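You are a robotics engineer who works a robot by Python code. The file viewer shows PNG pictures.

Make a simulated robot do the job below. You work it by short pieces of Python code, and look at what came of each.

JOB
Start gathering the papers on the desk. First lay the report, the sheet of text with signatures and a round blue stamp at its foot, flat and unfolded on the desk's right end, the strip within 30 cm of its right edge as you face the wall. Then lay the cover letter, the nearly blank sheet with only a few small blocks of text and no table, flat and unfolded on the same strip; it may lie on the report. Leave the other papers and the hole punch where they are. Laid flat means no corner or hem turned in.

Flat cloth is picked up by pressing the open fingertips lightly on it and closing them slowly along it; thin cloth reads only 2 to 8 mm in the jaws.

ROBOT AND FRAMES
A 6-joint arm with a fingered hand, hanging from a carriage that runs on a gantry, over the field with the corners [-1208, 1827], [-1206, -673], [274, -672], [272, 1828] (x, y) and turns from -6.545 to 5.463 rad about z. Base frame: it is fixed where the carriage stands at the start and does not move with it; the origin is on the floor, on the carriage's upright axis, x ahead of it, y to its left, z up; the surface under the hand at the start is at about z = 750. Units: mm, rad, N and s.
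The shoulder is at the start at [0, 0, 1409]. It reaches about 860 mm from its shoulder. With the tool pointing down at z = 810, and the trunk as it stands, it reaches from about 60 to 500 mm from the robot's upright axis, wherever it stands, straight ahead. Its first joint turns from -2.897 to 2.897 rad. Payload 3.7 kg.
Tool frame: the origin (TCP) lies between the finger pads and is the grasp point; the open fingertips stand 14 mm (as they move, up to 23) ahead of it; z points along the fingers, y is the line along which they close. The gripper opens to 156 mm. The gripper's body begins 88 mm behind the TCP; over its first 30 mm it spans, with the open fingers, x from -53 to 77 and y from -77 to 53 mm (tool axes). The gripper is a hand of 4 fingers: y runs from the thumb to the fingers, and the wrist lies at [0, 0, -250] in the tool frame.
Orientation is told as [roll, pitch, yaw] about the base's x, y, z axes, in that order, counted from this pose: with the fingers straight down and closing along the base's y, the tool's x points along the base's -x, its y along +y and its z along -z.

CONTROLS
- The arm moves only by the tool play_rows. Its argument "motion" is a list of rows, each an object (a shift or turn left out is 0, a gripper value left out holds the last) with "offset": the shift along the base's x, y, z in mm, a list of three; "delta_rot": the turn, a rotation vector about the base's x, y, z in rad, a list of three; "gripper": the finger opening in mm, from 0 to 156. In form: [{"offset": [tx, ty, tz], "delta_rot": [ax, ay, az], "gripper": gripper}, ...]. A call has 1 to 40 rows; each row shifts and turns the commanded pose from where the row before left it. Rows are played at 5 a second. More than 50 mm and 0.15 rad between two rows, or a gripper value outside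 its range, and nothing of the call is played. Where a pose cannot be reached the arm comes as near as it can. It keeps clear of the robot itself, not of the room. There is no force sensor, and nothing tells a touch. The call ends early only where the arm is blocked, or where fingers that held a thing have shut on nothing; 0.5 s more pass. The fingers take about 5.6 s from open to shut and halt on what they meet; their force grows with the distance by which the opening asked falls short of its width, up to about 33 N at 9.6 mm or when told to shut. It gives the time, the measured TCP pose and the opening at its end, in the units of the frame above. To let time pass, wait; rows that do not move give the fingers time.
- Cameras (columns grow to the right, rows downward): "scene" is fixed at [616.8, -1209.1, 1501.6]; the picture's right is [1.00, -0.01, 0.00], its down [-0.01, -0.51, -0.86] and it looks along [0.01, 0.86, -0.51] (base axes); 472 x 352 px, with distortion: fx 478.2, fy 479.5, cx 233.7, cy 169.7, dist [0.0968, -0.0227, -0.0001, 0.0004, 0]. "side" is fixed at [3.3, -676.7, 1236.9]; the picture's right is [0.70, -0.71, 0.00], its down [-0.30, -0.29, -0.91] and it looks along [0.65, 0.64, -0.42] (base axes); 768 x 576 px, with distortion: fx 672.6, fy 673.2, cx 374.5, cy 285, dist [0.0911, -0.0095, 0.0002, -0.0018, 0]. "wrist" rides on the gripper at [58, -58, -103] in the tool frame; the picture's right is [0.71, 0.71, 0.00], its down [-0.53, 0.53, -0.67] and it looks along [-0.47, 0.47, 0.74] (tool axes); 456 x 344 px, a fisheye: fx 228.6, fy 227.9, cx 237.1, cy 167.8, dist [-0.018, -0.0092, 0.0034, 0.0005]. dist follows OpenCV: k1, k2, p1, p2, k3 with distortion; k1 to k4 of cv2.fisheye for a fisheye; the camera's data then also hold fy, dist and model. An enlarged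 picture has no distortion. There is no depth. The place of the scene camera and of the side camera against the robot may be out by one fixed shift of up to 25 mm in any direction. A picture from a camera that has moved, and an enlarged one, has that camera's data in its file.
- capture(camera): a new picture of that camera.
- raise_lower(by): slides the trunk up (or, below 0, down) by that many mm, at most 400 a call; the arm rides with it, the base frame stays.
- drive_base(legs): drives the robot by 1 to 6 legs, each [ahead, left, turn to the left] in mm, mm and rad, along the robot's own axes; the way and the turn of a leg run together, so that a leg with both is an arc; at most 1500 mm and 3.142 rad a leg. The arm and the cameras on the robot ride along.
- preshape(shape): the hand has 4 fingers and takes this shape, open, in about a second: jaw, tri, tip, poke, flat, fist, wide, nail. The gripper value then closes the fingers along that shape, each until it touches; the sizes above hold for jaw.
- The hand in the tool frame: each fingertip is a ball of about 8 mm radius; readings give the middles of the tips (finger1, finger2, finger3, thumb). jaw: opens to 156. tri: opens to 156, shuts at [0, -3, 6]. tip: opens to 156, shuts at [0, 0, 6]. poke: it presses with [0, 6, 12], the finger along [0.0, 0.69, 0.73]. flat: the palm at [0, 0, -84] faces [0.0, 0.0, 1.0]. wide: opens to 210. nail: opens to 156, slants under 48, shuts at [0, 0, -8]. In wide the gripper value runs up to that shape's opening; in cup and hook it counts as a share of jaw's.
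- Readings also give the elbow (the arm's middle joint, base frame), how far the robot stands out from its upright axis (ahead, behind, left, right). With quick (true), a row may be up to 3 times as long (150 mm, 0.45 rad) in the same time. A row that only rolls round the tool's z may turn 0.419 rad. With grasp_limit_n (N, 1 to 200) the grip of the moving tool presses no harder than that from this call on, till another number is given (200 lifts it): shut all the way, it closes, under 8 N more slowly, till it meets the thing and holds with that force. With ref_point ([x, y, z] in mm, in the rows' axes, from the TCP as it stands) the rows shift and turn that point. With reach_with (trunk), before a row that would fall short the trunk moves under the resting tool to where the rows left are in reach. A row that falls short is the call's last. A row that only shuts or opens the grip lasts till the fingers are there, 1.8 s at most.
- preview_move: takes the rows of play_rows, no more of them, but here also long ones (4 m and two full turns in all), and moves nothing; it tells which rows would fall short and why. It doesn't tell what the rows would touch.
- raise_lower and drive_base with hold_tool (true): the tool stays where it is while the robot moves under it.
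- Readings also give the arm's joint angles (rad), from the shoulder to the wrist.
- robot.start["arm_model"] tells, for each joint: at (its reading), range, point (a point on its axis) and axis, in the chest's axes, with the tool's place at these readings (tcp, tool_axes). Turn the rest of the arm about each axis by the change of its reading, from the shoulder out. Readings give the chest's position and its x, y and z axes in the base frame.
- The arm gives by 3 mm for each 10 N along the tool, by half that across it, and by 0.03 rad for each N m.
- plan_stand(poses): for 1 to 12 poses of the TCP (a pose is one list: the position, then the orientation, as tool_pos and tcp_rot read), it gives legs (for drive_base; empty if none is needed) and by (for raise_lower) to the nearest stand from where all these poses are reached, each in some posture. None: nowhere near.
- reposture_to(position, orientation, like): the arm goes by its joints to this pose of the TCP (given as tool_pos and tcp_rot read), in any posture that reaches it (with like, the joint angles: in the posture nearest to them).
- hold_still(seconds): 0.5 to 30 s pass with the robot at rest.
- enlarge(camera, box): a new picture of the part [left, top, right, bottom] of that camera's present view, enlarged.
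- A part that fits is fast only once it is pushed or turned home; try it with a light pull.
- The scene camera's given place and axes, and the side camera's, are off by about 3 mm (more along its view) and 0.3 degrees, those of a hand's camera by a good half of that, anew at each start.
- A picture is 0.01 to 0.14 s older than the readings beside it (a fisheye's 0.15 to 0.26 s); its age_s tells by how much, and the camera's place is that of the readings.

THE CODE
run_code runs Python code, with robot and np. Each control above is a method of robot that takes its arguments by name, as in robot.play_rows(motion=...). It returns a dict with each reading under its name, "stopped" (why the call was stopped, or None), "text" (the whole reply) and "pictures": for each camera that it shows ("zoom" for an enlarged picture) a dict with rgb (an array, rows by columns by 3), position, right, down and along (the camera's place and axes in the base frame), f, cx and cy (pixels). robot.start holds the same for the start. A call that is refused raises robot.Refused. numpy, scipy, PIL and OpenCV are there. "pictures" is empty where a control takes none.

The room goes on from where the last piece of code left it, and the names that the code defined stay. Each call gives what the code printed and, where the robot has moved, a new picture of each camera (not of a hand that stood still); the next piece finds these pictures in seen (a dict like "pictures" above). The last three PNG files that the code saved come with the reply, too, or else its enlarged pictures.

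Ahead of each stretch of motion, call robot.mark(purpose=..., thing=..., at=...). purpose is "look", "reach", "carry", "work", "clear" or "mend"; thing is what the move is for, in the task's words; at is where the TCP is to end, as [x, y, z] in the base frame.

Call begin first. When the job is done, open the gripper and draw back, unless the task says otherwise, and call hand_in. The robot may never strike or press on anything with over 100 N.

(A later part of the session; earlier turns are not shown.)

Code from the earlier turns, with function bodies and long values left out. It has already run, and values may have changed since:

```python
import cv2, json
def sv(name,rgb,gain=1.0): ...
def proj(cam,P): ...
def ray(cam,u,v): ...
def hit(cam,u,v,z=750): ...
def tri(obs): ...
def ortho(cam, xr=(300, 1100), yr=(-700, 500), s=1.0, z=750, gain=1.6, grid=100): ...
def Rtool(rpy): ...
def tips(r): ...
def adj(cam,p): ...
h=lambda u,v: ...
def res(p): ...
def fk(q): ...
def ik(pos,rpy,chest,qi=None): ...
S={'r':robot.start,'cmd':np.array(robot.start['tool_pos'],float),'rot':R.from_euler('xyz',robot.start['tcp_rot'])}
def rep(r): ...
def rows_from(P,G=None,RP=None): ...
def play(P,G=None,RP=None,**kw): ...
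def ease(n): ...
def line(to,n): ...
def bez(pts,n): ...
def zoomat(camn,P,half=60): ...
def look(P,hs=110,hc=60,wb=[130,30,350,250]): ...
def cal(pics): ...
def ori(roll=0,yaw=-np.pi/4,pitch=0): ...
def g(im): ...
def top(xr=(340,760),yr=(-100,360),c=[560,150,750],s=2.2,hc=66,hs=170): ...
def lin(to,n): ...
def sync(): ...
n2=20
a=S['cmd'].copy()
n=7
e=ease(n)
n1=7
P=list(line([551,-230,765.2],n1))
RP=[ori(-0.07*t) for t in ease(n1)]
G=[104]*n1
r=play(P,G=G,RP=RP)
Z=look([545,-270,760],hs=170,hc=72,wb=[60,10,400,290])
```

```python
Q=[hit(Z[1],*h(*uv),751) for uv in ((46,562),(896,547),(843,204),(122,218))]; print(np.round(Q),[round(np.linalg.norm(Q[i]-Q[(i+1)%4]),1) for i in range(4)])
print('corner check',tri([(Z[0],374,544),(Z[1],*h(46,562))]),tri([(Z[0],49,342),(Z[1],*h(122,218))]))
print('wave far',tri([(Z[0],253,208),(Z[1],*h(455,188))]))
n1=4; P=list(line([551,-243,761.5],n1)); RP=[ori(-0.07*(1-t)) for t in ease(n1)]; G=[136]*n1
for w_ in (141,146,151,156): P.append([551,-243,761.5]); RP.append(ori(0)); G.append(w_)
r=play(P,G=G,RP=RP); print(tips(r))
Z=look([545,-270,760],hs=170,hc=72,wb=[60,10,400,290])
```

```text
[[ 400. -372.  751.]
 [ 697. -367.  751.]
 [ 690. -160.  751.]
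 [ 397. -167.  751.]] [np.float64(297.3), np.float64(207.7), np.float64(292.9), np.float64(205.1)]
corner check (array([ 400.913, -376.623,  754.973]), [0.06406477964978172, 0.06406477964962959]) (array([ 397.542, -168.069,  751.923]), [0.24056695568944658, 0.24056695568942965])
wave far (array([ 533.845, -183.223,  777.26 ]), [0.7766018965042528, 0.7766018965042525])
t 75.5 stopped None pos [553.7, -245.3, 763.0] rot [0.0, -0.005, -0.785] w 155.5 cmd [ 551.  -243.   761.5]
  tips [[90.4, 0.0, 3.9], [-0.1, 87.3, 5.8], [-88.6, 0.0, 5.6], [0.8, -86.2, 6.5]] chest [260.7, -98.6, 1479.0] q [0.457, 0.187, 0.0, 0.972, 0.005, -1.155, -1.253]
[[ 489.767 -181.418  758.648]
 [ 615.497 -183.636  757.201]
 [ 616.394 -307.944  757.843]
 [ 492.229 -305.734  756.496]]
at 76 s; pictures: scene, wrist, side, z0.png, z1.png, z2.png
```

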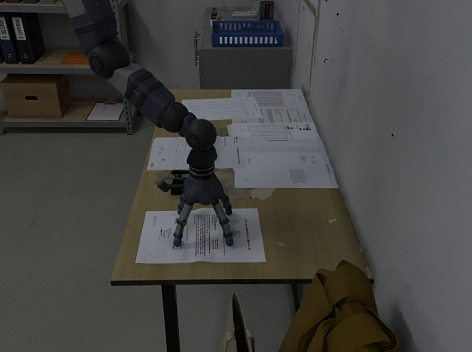

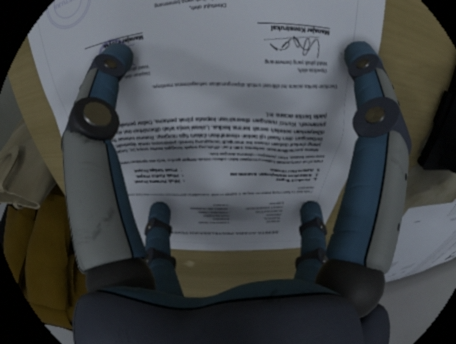

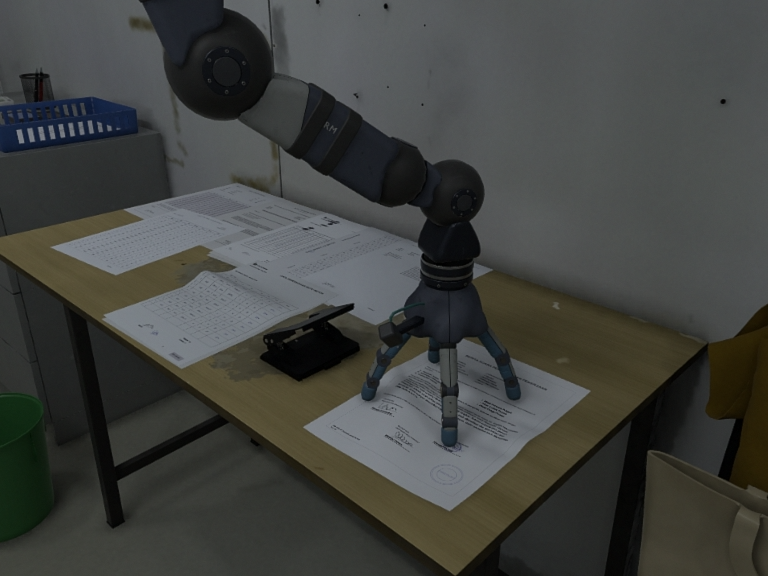

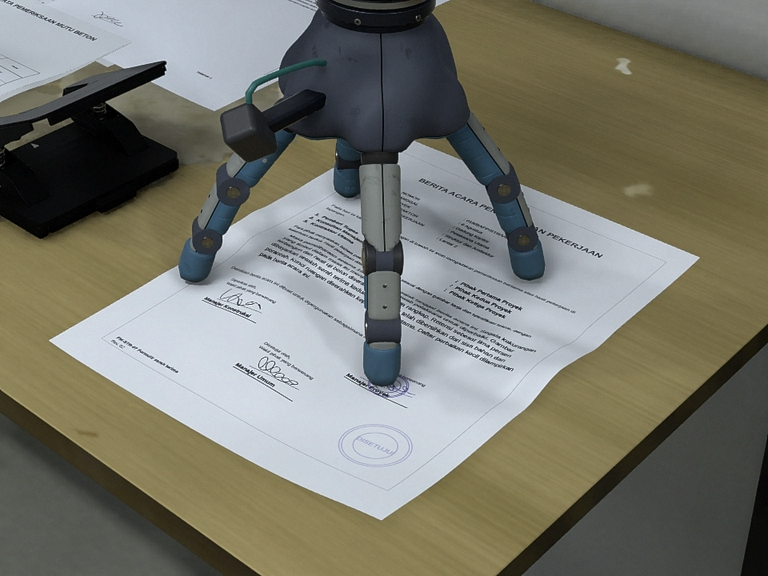

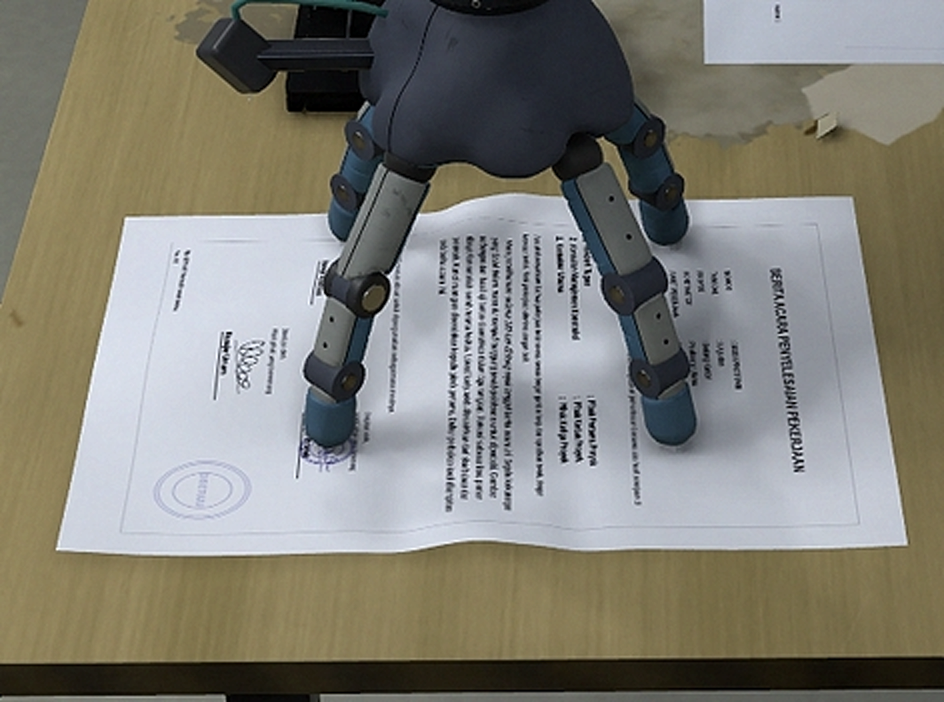

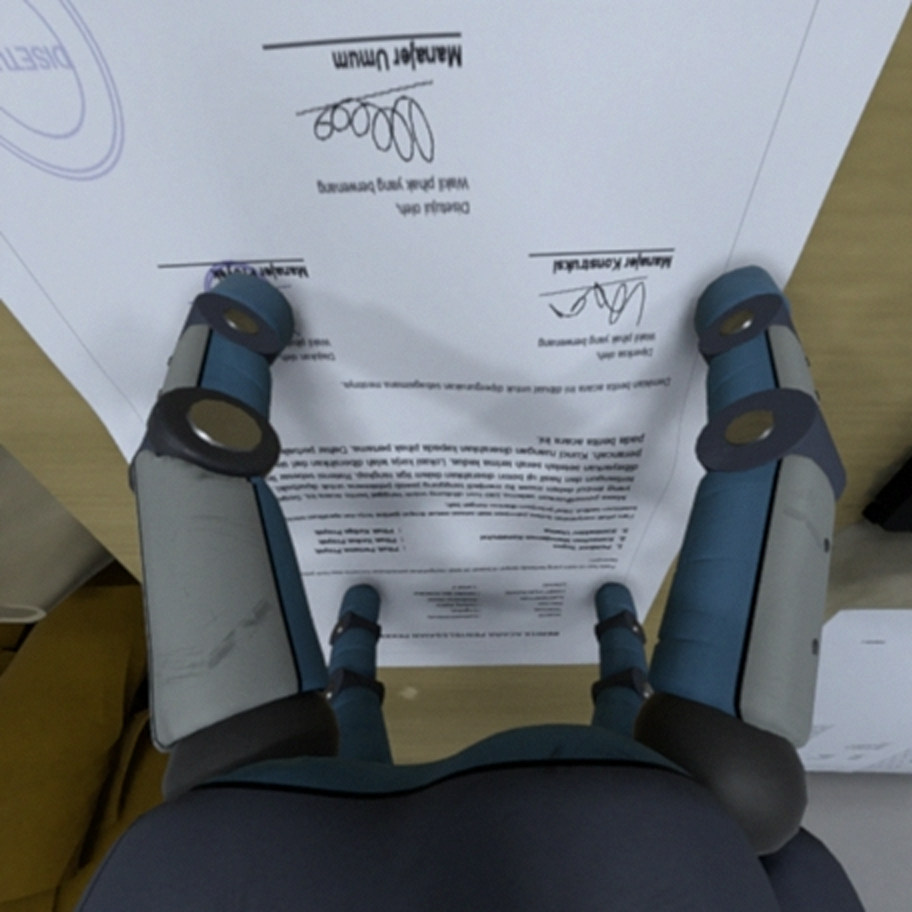

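```python
ch=np.array(S['r']['chest position'])
for dz in (-180,-195):
    for pos,ro in (([770,5,766],.08),([770,-25,765],.08),([735,-341,765],.07),([735,-300,765],.07)):
        q,e=ik(pos,ori(ro),ch+[0,0,dz],qi=[0,.8,.6,0,-1.3,-.8]); print(dz,pos,q.round(2),round(e,2))
robot.mark(purpose='reach',thing='cover letter',at=[770,5,766])
a=S['cmd'].copy(); n=16
r=play(bez([a,a+[0,0,110],[700,-80,965],[770,5,965]],n),G=[156]*3+[108]*(n-3))
r=rep(robot.raise_lower(by=-185)); S['cmd'][2]-=185
print(tips(r))
Z=look([545,-270,760],hs=170,hc=72,wb=[60,10,400,290])
sv('z2.png',ortho(robot.capture(camera='wrist')['pictures']['wrist'],(640,960),(-150,200),s=2.5,z=751,gain=2.2,grid=50))
```

```text
-180 [770, 5, 766] [-0.09  0.79  0.65 -0.51 -1.41 -0.19] 0.0
-180 [770, -25, 765] [-0.03  0.78  0.67 -0.56 -1.42 -0.2 ] 0.0
-180 [735, -341, 765] [ 0.53  0.99  0.21 -0.18 -1.23 -1.14] 2.39
-180 [735, -300, 765] [ 0.49  0.82  0.58 -0.43 -1.42 -0.86] 0.0
-195 [770, 5, 766] [-0.07  0.8   0.67 -0.67 -1.44 -0.04] 0.0
-195 [770, -25, 765] [-0.01  0.8   0.69 -0.73 -1.45 -0.05] 0.0
-195 [735, -341, 765] [ 0.54  0.93  0.41 -0.3  -1.36 -1.04] 0.0
-195 [735, -300, 765] [ 0.51  0.83  0.62 -0.6  -1.46 -0.7 ] 0.0
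t 79.6 stopped None pos [769.0, 3.1, 966.2] rot [0.001, 0.002, -0.785] w 107.1 cmd [770.   5. 965.]
  tips [[60.9, 0.0, 6.3], [0.6, 62.2, 5.6], [-61.4, -0.2, 5.6], [-0.7, -62.2, 6.2]] chest [260.5, -98.5, 1479.1] q [-0.208, 0.735, 0.0, 0.84, 0.042, -1.574, -0.623]
t 82.3 stopped None pos [770.0, 4.1, 780.9] rot [0.001, 0.002, -0.785] w 107.1 cmd [770.   5. 965.]
  tips [[60.9, 0.0, 6.3], [0.6, 62.2, 5.6], [-61.4, -0.2, 5.6], [-0.7, -62.2, 6.2]] chest [260.6, -97.4, 1294.6] q [-0.215, 0.735, 0.0, 0.841, 0.08, -1.576, -0.656]
[[726.916  47.159 774.722]
 [813.536  48.535 775.363]
 [813.288 -39.429 775.177]
 [726.526 -40.381 774.636]]
at 82 s; pictures: scene, wrist, side, z0.png, z1.png, z2.png
```

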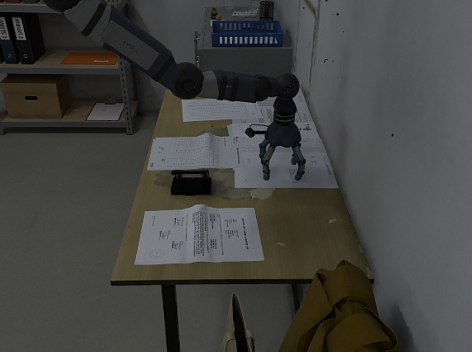

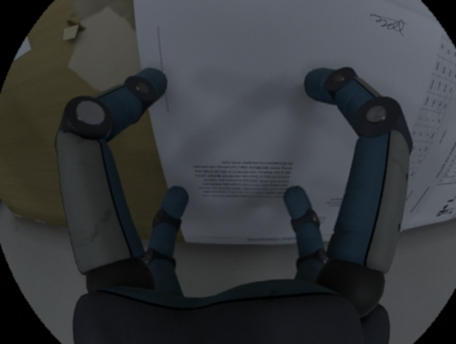

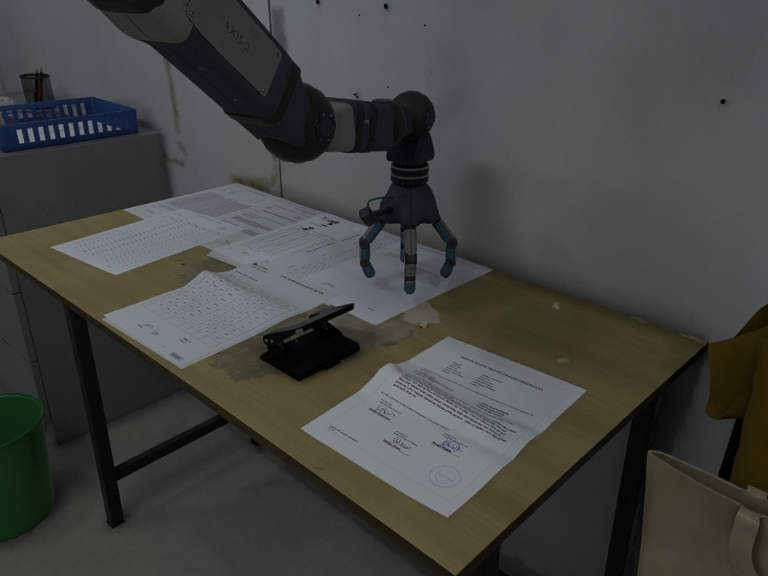

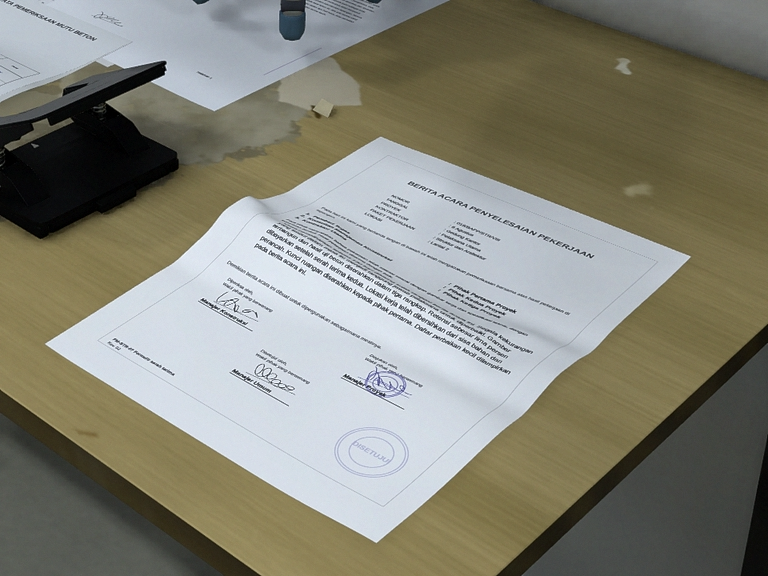

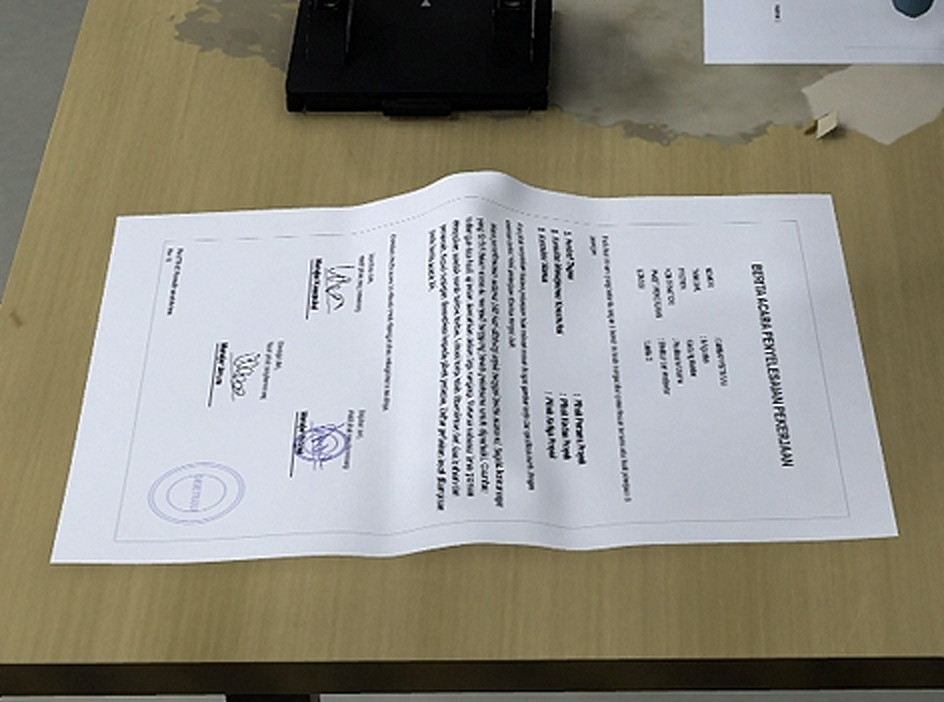

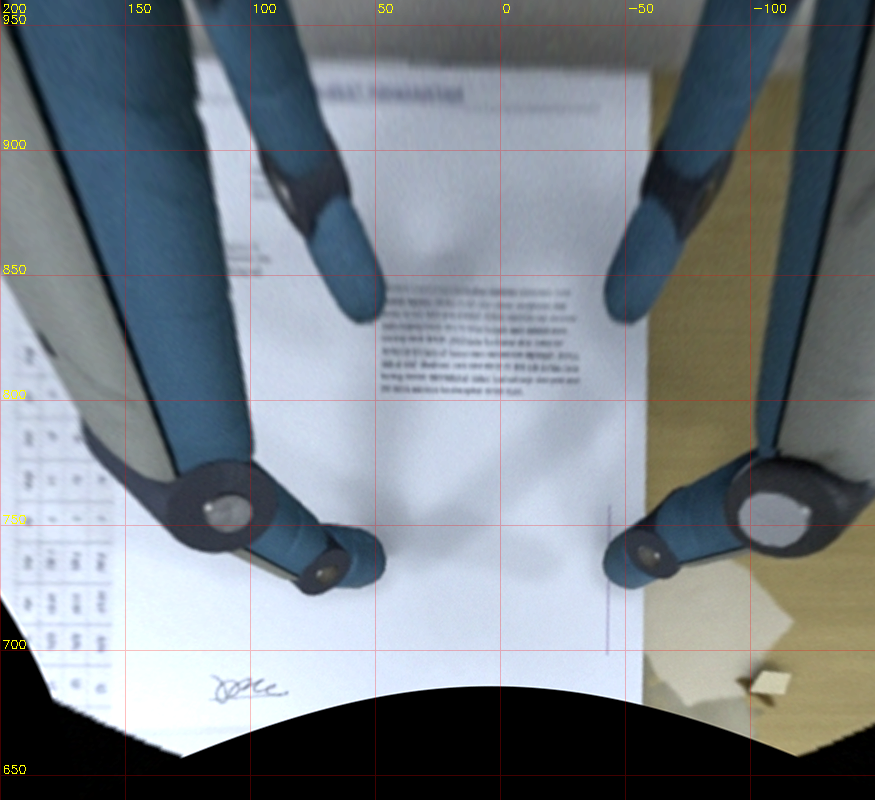

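```python
def heights(xs,ys,c=(545,-265,755),hs=150,hc=70,zr=np.arange(746,786,1.),win=9):
    A=zoomat('side',c,hs); B=zoomat('scene',c,hc)
    xr=(min(xs)-30,max(xs)+30); yr=(min(ys)-30,max(ys)+30); sc=[]
    def g2(im):
        a=cv2.cvtColor(im,cv2.COLOR_RGB2GRAY).astype(np.float32); return cv2.GaussianBlur(a,(0,0),1.6)-cv2.GaussianBlur(a,(0,0),6)
    for z in zr:
        a=g2(ortho(A,xr,yr,s=2,z=z,gain=1,grid=0)); b=g2(ortho(B,xr,yr,s=2,z=z,gain=1,grid=0))
        f=lambda m:cv2.GaussianBlur(m,(0,0),win)
        sc.append(f(a*b)/np.sqrt(f(a*a)*f(b*b)+1))
    sc=np.array(sc)
    print('      '+' '.join(f'{x:5d}' for x in xs))
    for y in ys:
        o=[]
        for x in xs:
            v=sc[:,int((xr[1]-x)*2),int((yr[1]-y)*2)]; o.append(f'{zr[v.argmax()]-750:5.0f}' if v.max()>0.55 else '    .')
        print(f'{y:5d} '+' '.join(o))
    return A,B
A,B=heights(list(range(480,621,10)),list(range(-170,-380,-15)),hs=130,hc=50)
print('far',tri([(Z[0],249,197),(Z[1],*h(486,171))]))
Q=[hit(Z[1],*h(*uv),751) for uv in ((50,562),(899,536),(831,195),(117,216))]; print(np.round(Q),[round(np.linalg.norm(Q[i]-Q[(i+1)%4]),1) for i in range(4)])
A=zoomat('side',[545,-175,760],55); sv('z0.png',A['rgb'],1.7)
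B=zoomat('scene',[545,-200,760],36); sv('z1.png',cv2.resize(np.asarray(B['rgb']),None,fx=2,fy=2,interpolation=cv2.INTER_CUBIC),1.6)
```

```text
480   490   500   510   520   530   540   550   560   570   580   590   600   610   620
 -170     4     4     6     8    11    17    20    18    13    12     7     5     5     5     5
 -185     1     3     7     7     .    18    19     .     .    19     .     3     2     .     .
 -200     1     2     3     6    13     .    18     4     .     .     .     .     2     1     1
 -215     1     1     2     5    12     .    17     .    29     .     .     2     1     1     1
 -230     1     1     1     4     4     .     .     .     .    21     5     1     1     1     1
 -245     1     .     3     3     3     .     .     .     1    17     4     1     1     1     1
 -260     1    28     2     2     2     9     .     .     .     7    17     1     1     1     1
 -275     1     .     2     2     2     8     .     .     .     6     2     1     1     1     1
 -290     2     2     3     2     2     7     .     .    28    28     2     1     1     1     1
 -305     3     3     3     3     .     7     .    26     .    28     2     2     2     2     .
 -320     3     3     4     4     7     7    33     9     .    28     2     2     2     3    32
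 -335     3     4     4     4     .     6     6    26     7     6     .     3     3     3     .
 -350     .     .     .     .     .     6     6     6     6     6     3     3     3     3     .
 -365     4     4     4     4     4     5     7     8     7     6     3     3     4     4     4
far (array([ 545.324, -169.135,  774.398]), [0.22322649439333295, 0.223226494393287])
[[ 401. -372.  751.]
 [ 699. -362.  751.]
 [ 686. -153.  751.]
 [ 395. -166.  751.]] [np.float64(297.5), np.float64(208.7), np.float64(290.7), np.float64(206.6)]
at 82 s; pictures: z0.png, z1.png
```

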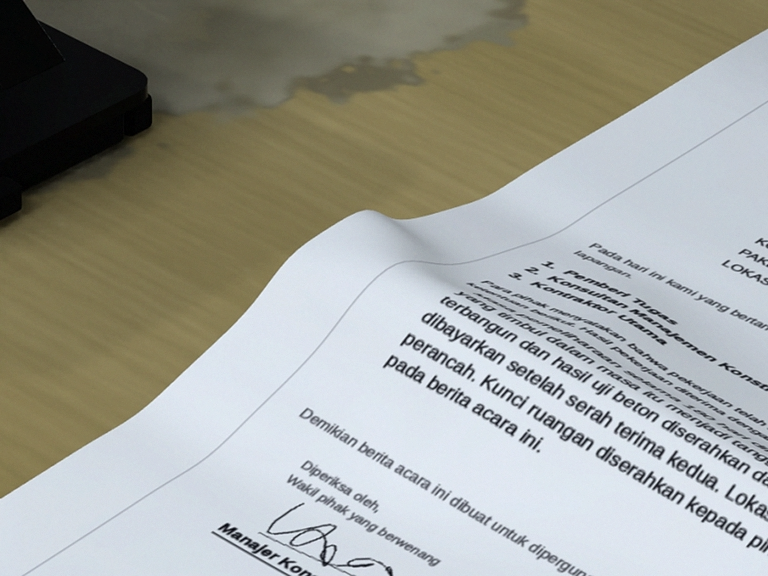

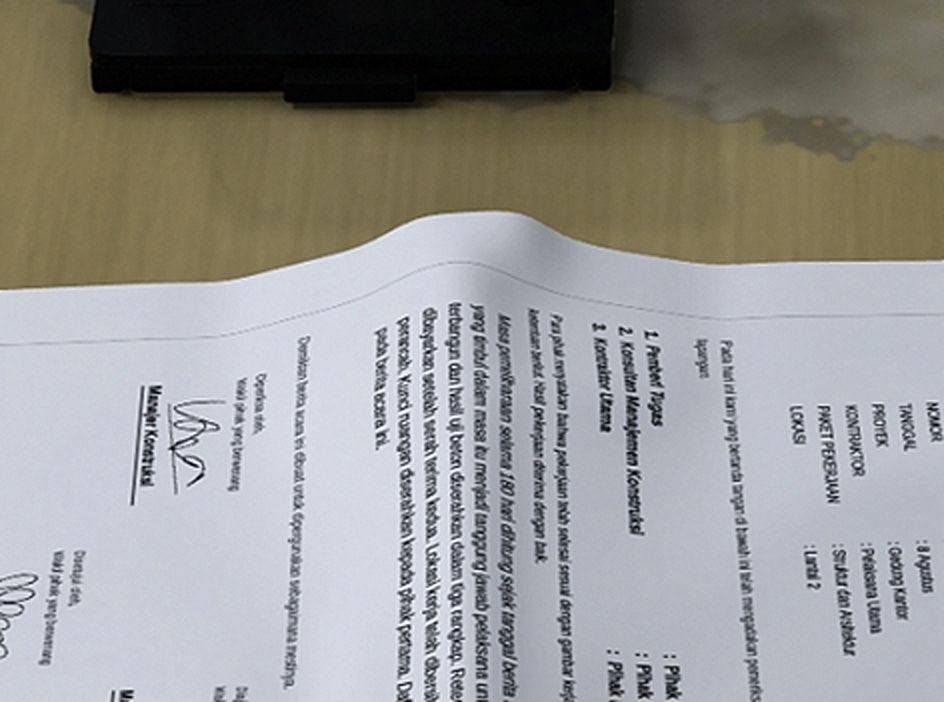

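```python
robot.mark(purpose='mend',thing='report',at=[577,-205,767])
a=S['cmd'].copy(); n=16
P=list(bez([a,[750,-70,815],[690,-195,806],[577,-205,805],[577,-205,805],[577,-205,764]],n))
RP=[ori(0,pitch=-0.13*np.clip((745-p_[0])/140,0,1)) for p_ in P]
ch=np.array(S['r']['chest position']); q=[-.2,.73,.84,0,-1.58,-.6]
for p_,o in zip(P,RP):
    q,e=ik(p_,o,ch,qi=q); print(p_.round(),q.round(2),round(e,1))
P+= [P[-1]]*3; RP+=[RP[-1]]*3
pv=robot.preview_move(motion=rows_from(P,80,RP)[0])['text']; print(pv)
if pv.startswith('every'):
    r=play(P,G=80,RP=RP); print(tips(r))
Z=look([545,-250,760],hs=150,hc=66,wb=[60,10,400,290])
```

```text
[769.   1. 782.] [-0.19  0.73  0.86 -0.   -1.58 -0.59] 0.0
[765. -12. 787.] [-0.17  0.7   0.93 -0.   -1.63 -0.62] 0.0
[757. -33. 793.] [-0.13  0.65  1.05 -0.   -1.69 -0.66] 0.0
[745. -60. 798.] [-0.08  0.59  1.17 -0.   -1.76 -0.71] 0.0
[726. -92. 803.] [-0.01  0.51  1.34 -0.   -1.83 -0.77] 0.0
[ 702. -124.  805.] [ 0.06  0.42  1.5   0.01 -1.87 -0.85] 0.0
[ 674. -152.  806.] [ 0.13  0.33  1.64  0.03 -1.9  -0.94] 0.0
[ 645. -174.  805.] [ 0.2   0.24  1.77  0.05 -1.92 -1.03] 0.0
[ 620. -189.  803.] [ 0.25  0.16  1.87  0.09 -1.92 -1.12] 0.0
[ 600. -198.  799.] [ 0.29  0.1   1.93  0.11 -1.91 -1.18] 0.0
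[ 587. -203.  794.] [ 0.31  0.07  1.95  0.12 -1.9  -1.22] 0.0
[ 581. -204.  788.] [ 0.32  0.05  1.95  0.14 -1.88 -1.24] 0.0
[ 578. -205.  780.] [ 0.33  0.03  1.94  0.15 -1.85 -1.25] 0.0
[ 577. -205.  772.] [ 0.32  0.03  1.92  0.16 -1.82 -1.26] 0.0
[ 577. -205.  766.] [ 0.32  0.02  1.9   0.18 -1.8  -1.28] 0.0
[ 577. -205.  764.] [ 0.32  0.02  1.89  0.18 -1.8  -1.28] 0.0
every row is in reach
fingertips at the last pose, as now bent (base frame): [[535.0, -163.0, 754.0], [621.0, -162.0, 765.0], [621.0, -250.0, 765.0], [534.0, -250.0, 754.0]]
t 86.4 stopped None pos [576.3, -206.8, 769.3] rot [0.087, -0.085, -0.786] w 79.5 cmd [ 577. -205.  764.]
  tips [[47.5, -0.4, 5.7], [-0.9, 48.9, 6.3], [-47.5, 0.0, 6.4], [-0.1, -48.4, 7.1]] chest [260.6, -97.3, 1294.7] q [0.319, 0.03, 0.0, 1.906, 0.161, -1.824, -1.264]
[[ 543.265 -173.588  759.575]
 [ 611.91  -172.743  767.356]
 [ 610.522 -240.276  766.98 ]
 [ 543.369 -241.186  758.071]]
at 86 s; pictures: scene, wrist, side, z0.png, z1.png, z2.png
```

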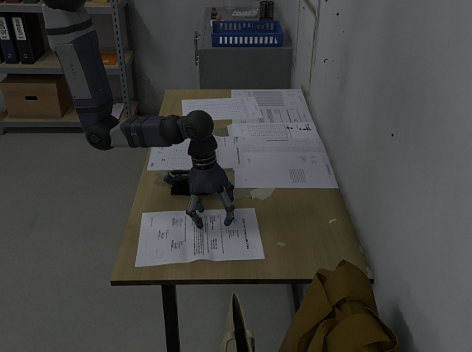

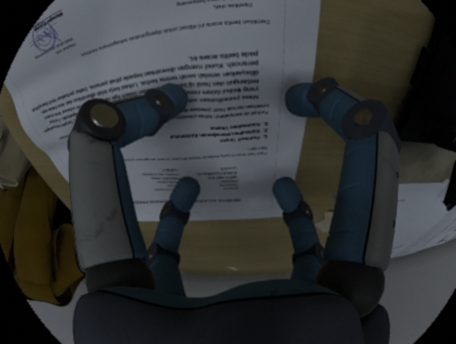

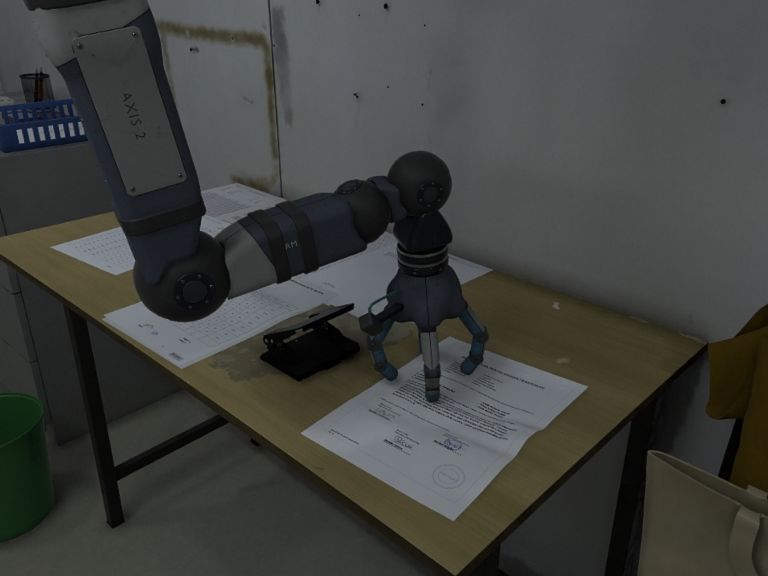

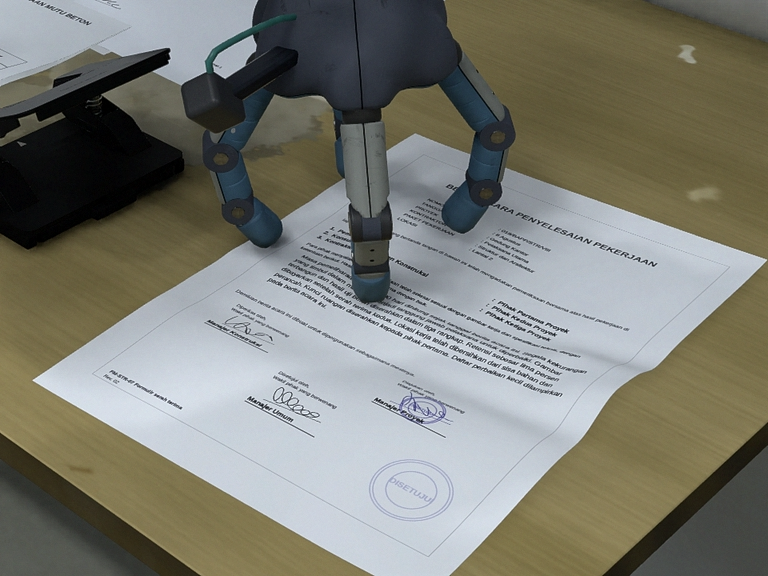

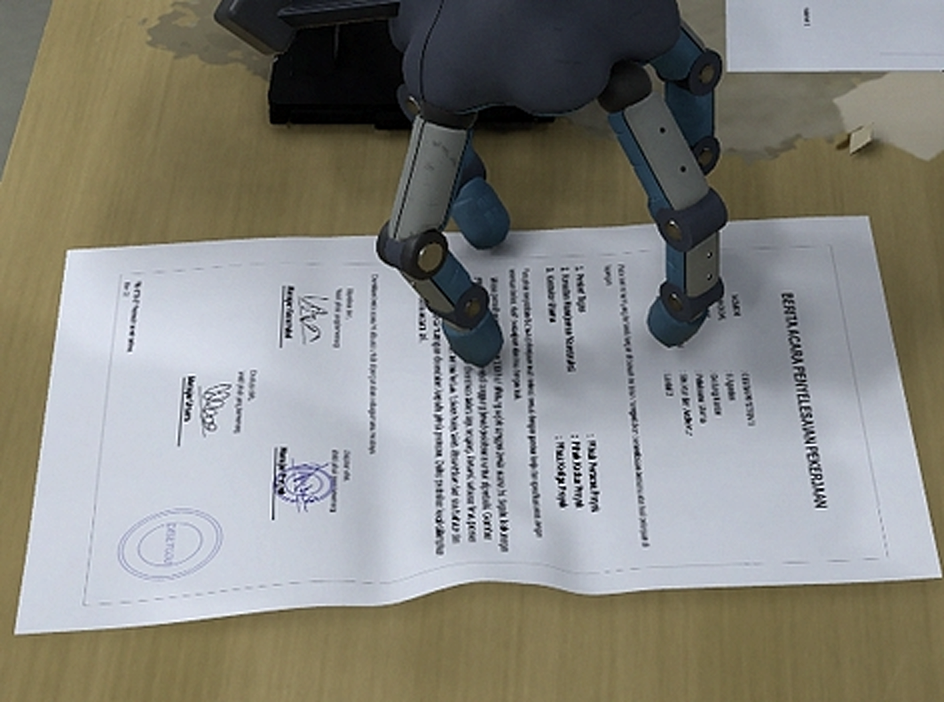

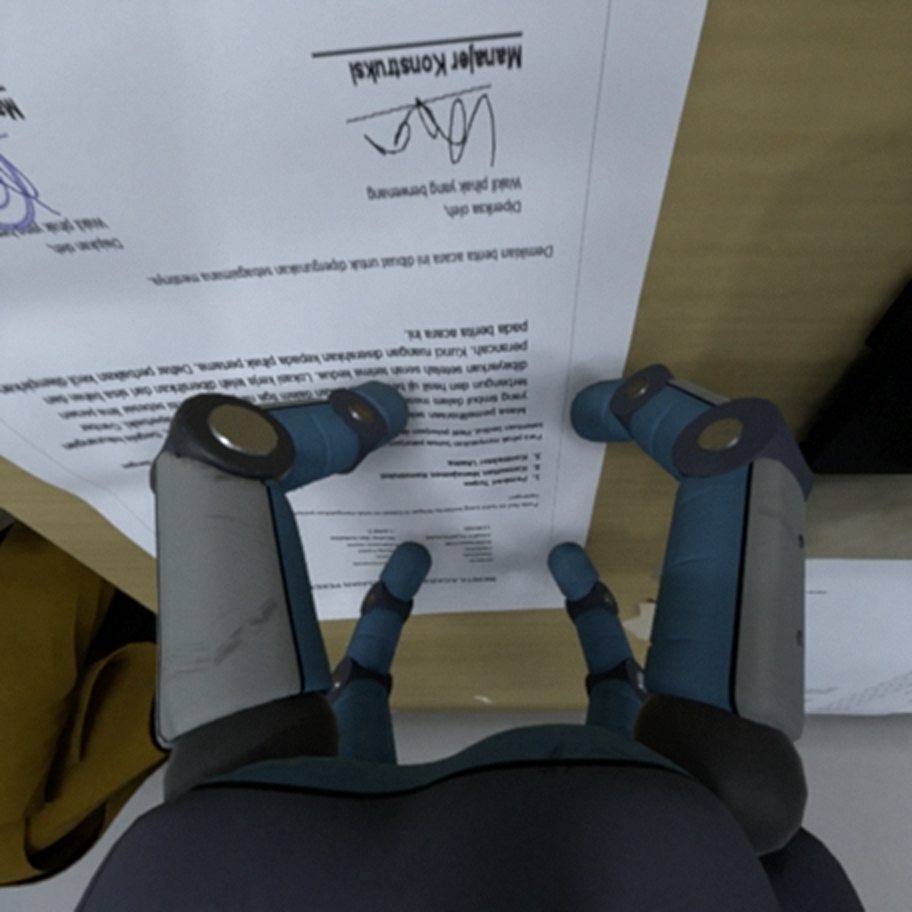

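```python
robot.mark(purpose='clear',thing='report',at=[625,-190,804])
a=S['cmd'].copy(); n=7
P=bez([a,[577,-205,803],[625,-190,804]],n)
r=play(P,G=[80,80,80]+[108]*4,RP=[ori(0,pitch=-0.13*np.clip((745-p_[0])/140,0,1)) for p_ in P])
A,B=heights(list(range(480,621,10)),list(range(-170,-380,-15)),hs=130,hc=50)
Z=look([545,-270,760],hs=170,hc=72,wb=[60,10,400,290])
```

```text
t 88.2 stopped None pos [624.6, -190.7, 805.6] rot [0.08, -0.079, -0.786] w 106.1 cmd [ 625. -190.  804.]
  tips [[60.8, 0.6, 6.1], [-0.9, 62.3, 5.4], [-62.1, -0.2, 5.8], [0.0, -61.8, 5.4]] chest [260.5, -97.3, 1294.6] q [0.246, 0.182, 0.0, 1.852, 0.079, -1.927, -1.108]
        480   490   500   510   520   530   540   550   560   570   580   590   600   610   620
 -170     4     5     7    10    13    16    16    13    11     .     .     .     6     4     5
 -185     2     3     6     7     .    15    35    35     .     .     .     .     2     2     .
 -200     1     2     3     6    12     .    35    35     1     .     .     2     2     2    -3
 -215     1     1     2     5    11    23    14     .     0     .     .     1     1     1     1
 -230     1     1     1     3     9     .     .     .     .    21     4     1     1     1     1
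 -245     1     .     2     2     3     9     .     .    15    17     3     1     1     1     1
 -260     1     .     2     2     2     7     .     .     .     6    17     1     1     1     1
 -275     1     .     2     2     2     7     .     .     .     5     .     1     1     1     1
 -290     2     3     3     2     2     6     .     .     .    28     2     1     1     1     1
 -305     3     3     3     3     .     6     .     .     .    28     2     1     2     2     .
 -320     3     3     4     4     6     6    33     8    25    -2     2     2     2     2     .
 -335     4     4     4     4     2     6     6     7     7     6     6     3     3     3     .
 -350     .     .     .     3     .     6     6     6     7     6     4     3     3     3     .
 -365     4     5     5     4     4     6     8     8     8     7     4     3     4     4     4
at 88 s; pictures: scene, wrist, side, z0.png, z1.png, z2.png
```

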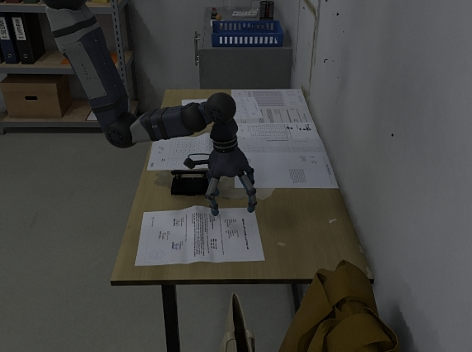

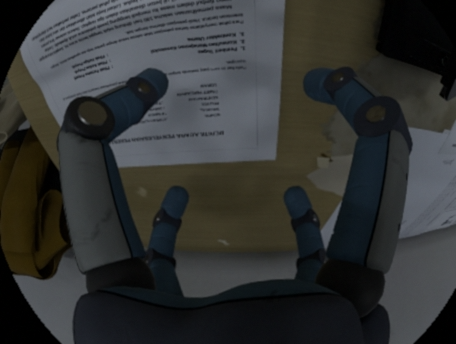

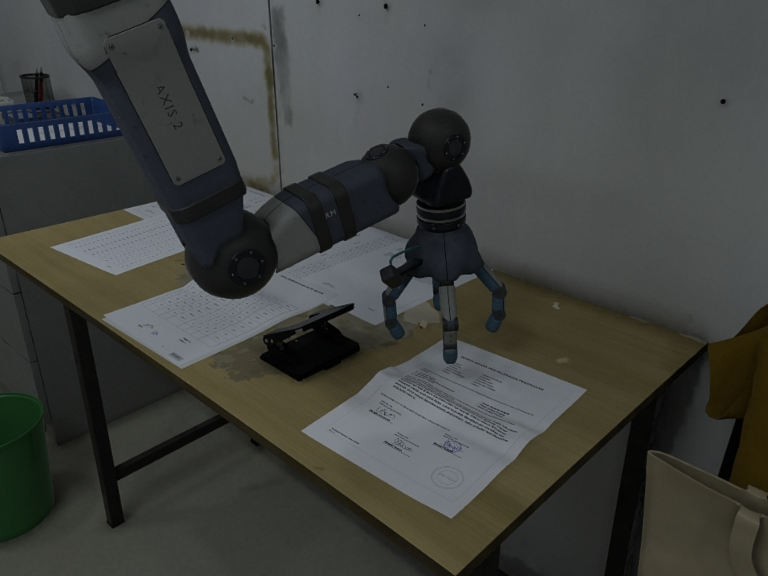

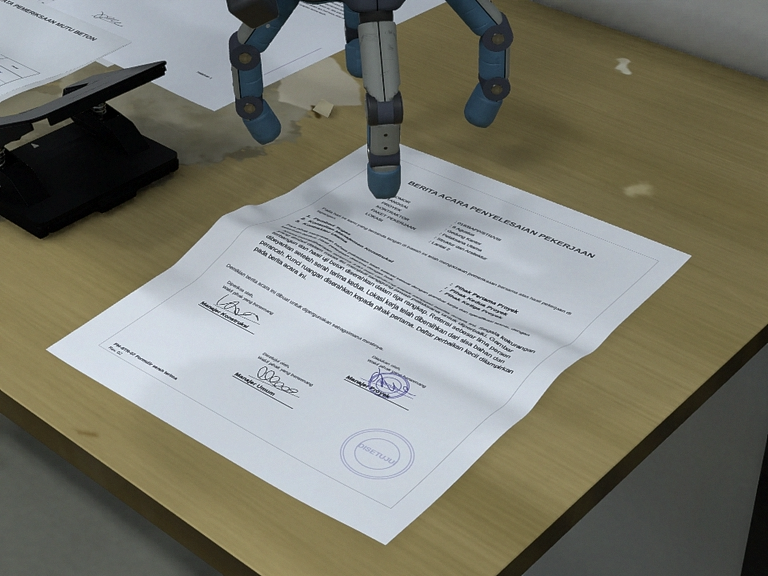

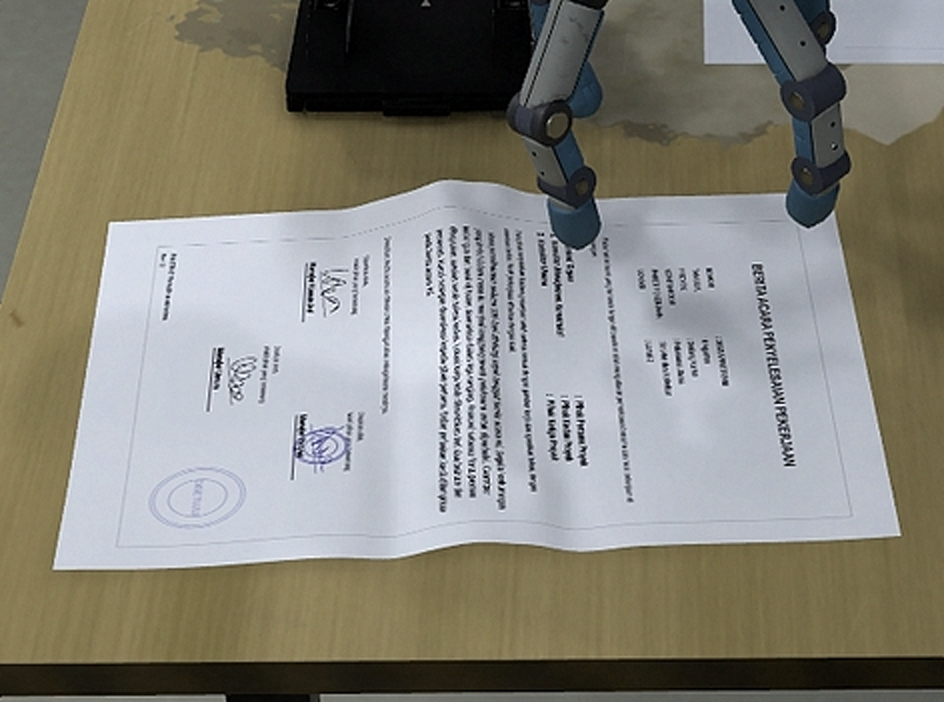

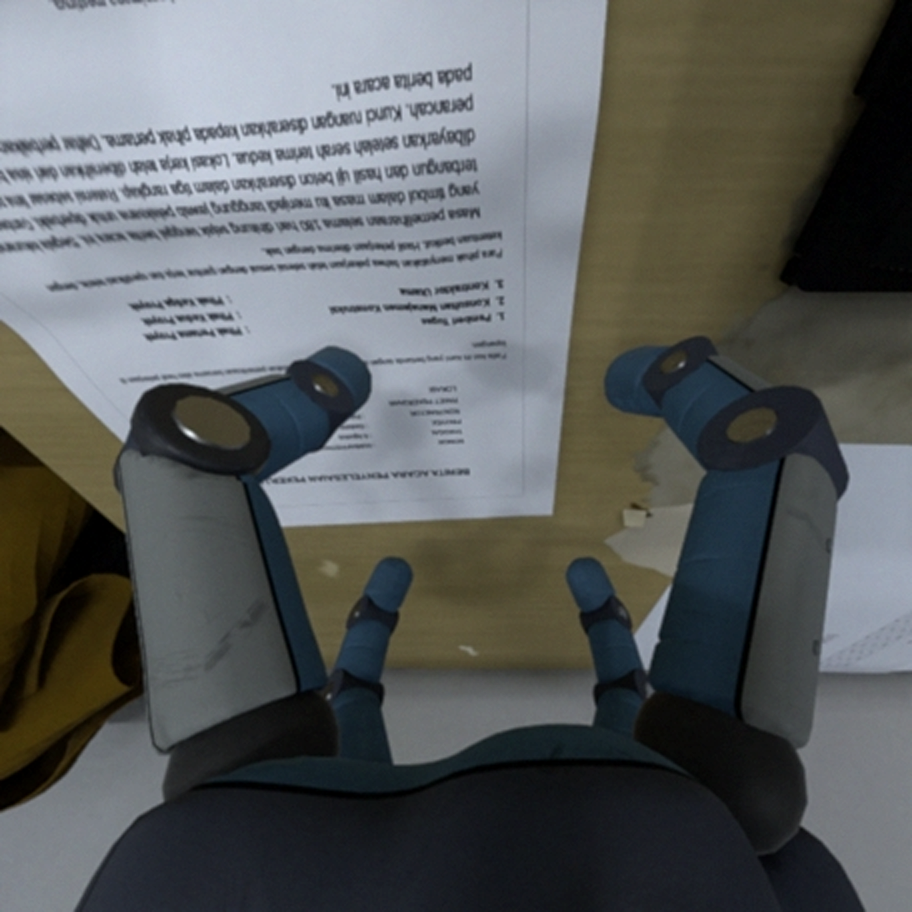

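```python
robot.mark(purpose='reach',thing='cover letter',at=[750,2,765])
a=S['cmd'].copy(); n=14
P=list(bez([a,[715,-160,806],[750,-20,800],[750,2,790],[750,2,764.0]],n))
RP=[ori(0.04*np.clip((776-p_[2])/12,0,1),pitch=-0.13*np.clip((745-p_[0])/140,0,1)*np.clip((-60-p_[1])/130,0,1)) for p_ in P]
q=[.24,.18,1.85,.08,-1.93,-1.1]
for p_,o in list(zip(P,RP))+[([745,-100,765.5],ori(.04)),([735,-316,765.5],ori(.04))]:
    q,e=ik(p_,o,ch,qi=q); print(np.round(p_),q.round(2),round(e,1))
pv=robot.preview_move(motion=rows_from(P,104,RP)[0])['text']; print(pv)
if pv.startswith('every'):
    r=play(P,G=104,RP=RP); print(tips(r))
Z=look([750,0,760],hs=130,hc=66,wb=[60,10,400,290])
```

```text
[ 630. -188.  804.] [ 0.24  0.2   1.83  0.07 -1.92 -1.1 ] 0.0
[ 644. -181.  804.] [ 0.22  0.24  1.76  0.06 -1.92 -1.05] 0.0
[ 663. -168.  804.] [ 0.17  0.3   1.67  0.03 -1.92 -0.99] 0.0
[ 684. -147.  804.] [ 0.12  0.37  1.56  0.01 -1.9  -0.91] 0.0
[ 704. -119.  803.] [ 0.05  0.44  1.45  0.   -1.87 -0.84] 0.0
[721. -88. 800.] [-0.02  0.5   1.34 -0.   -1.84 -0.77] 0.0
[733. -59. 797.] [-0.08  0.55  1.24  0.   -1.79 -0.7 ] 0.0
[742. -34. 793.] [-0.13  0.59  1.15 -0.   -1.74 -0.65] 0.0
[747. -16. 787.] [-0.17  0.62  1.08 -0.   -1.7  -0.62] 0.0
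[749.  -6. 781.] [-0.19  0.63  1.03 -0.   -1.66 -0.6 ] 0.0
[750.  -0. 775.] [-0.2   0.64  0.99  0.05 -1.63 -0.64] 0.0
[750.   2. 769.] [-0.25  0.66  0.95  0.38 -1.6  -0.92] 3.2
[750.   2. 765.] [-0.25  0.64  0.96  0.38 -1.6  -0.91] 8.1
[750.   2. 764.] [-0.25  0.64  0.97  0.37 -1.6  -0.91] 9.9
[ 745. -100.  766.] [-0.06  0.62  1.01  0.55 -1.63 -1.28] 3.1
[ 735. -316.  766.] [ 0.49  0.81  0.61 -0.28 -1.44 -0.99] 0.0
would fall short: row 13 (row 13: the arm can't take that pose from this posture; short by 5.0 mm and 0.017 rad; another posture of the arm reaches the last pose; with reach_with the robot looks for a place from which the rows are in reach)
fingertips at the last pose, as now bent (base frame): [[706.0, 44.0, 761.0], [793.0, 44.0, 761.0], [793.0, -43.0, 758.0], [706.0, -43.0, 758.0]]
at 88 s; pictures: scene, wrist, side, z0.png, z1.png, z2.png
```

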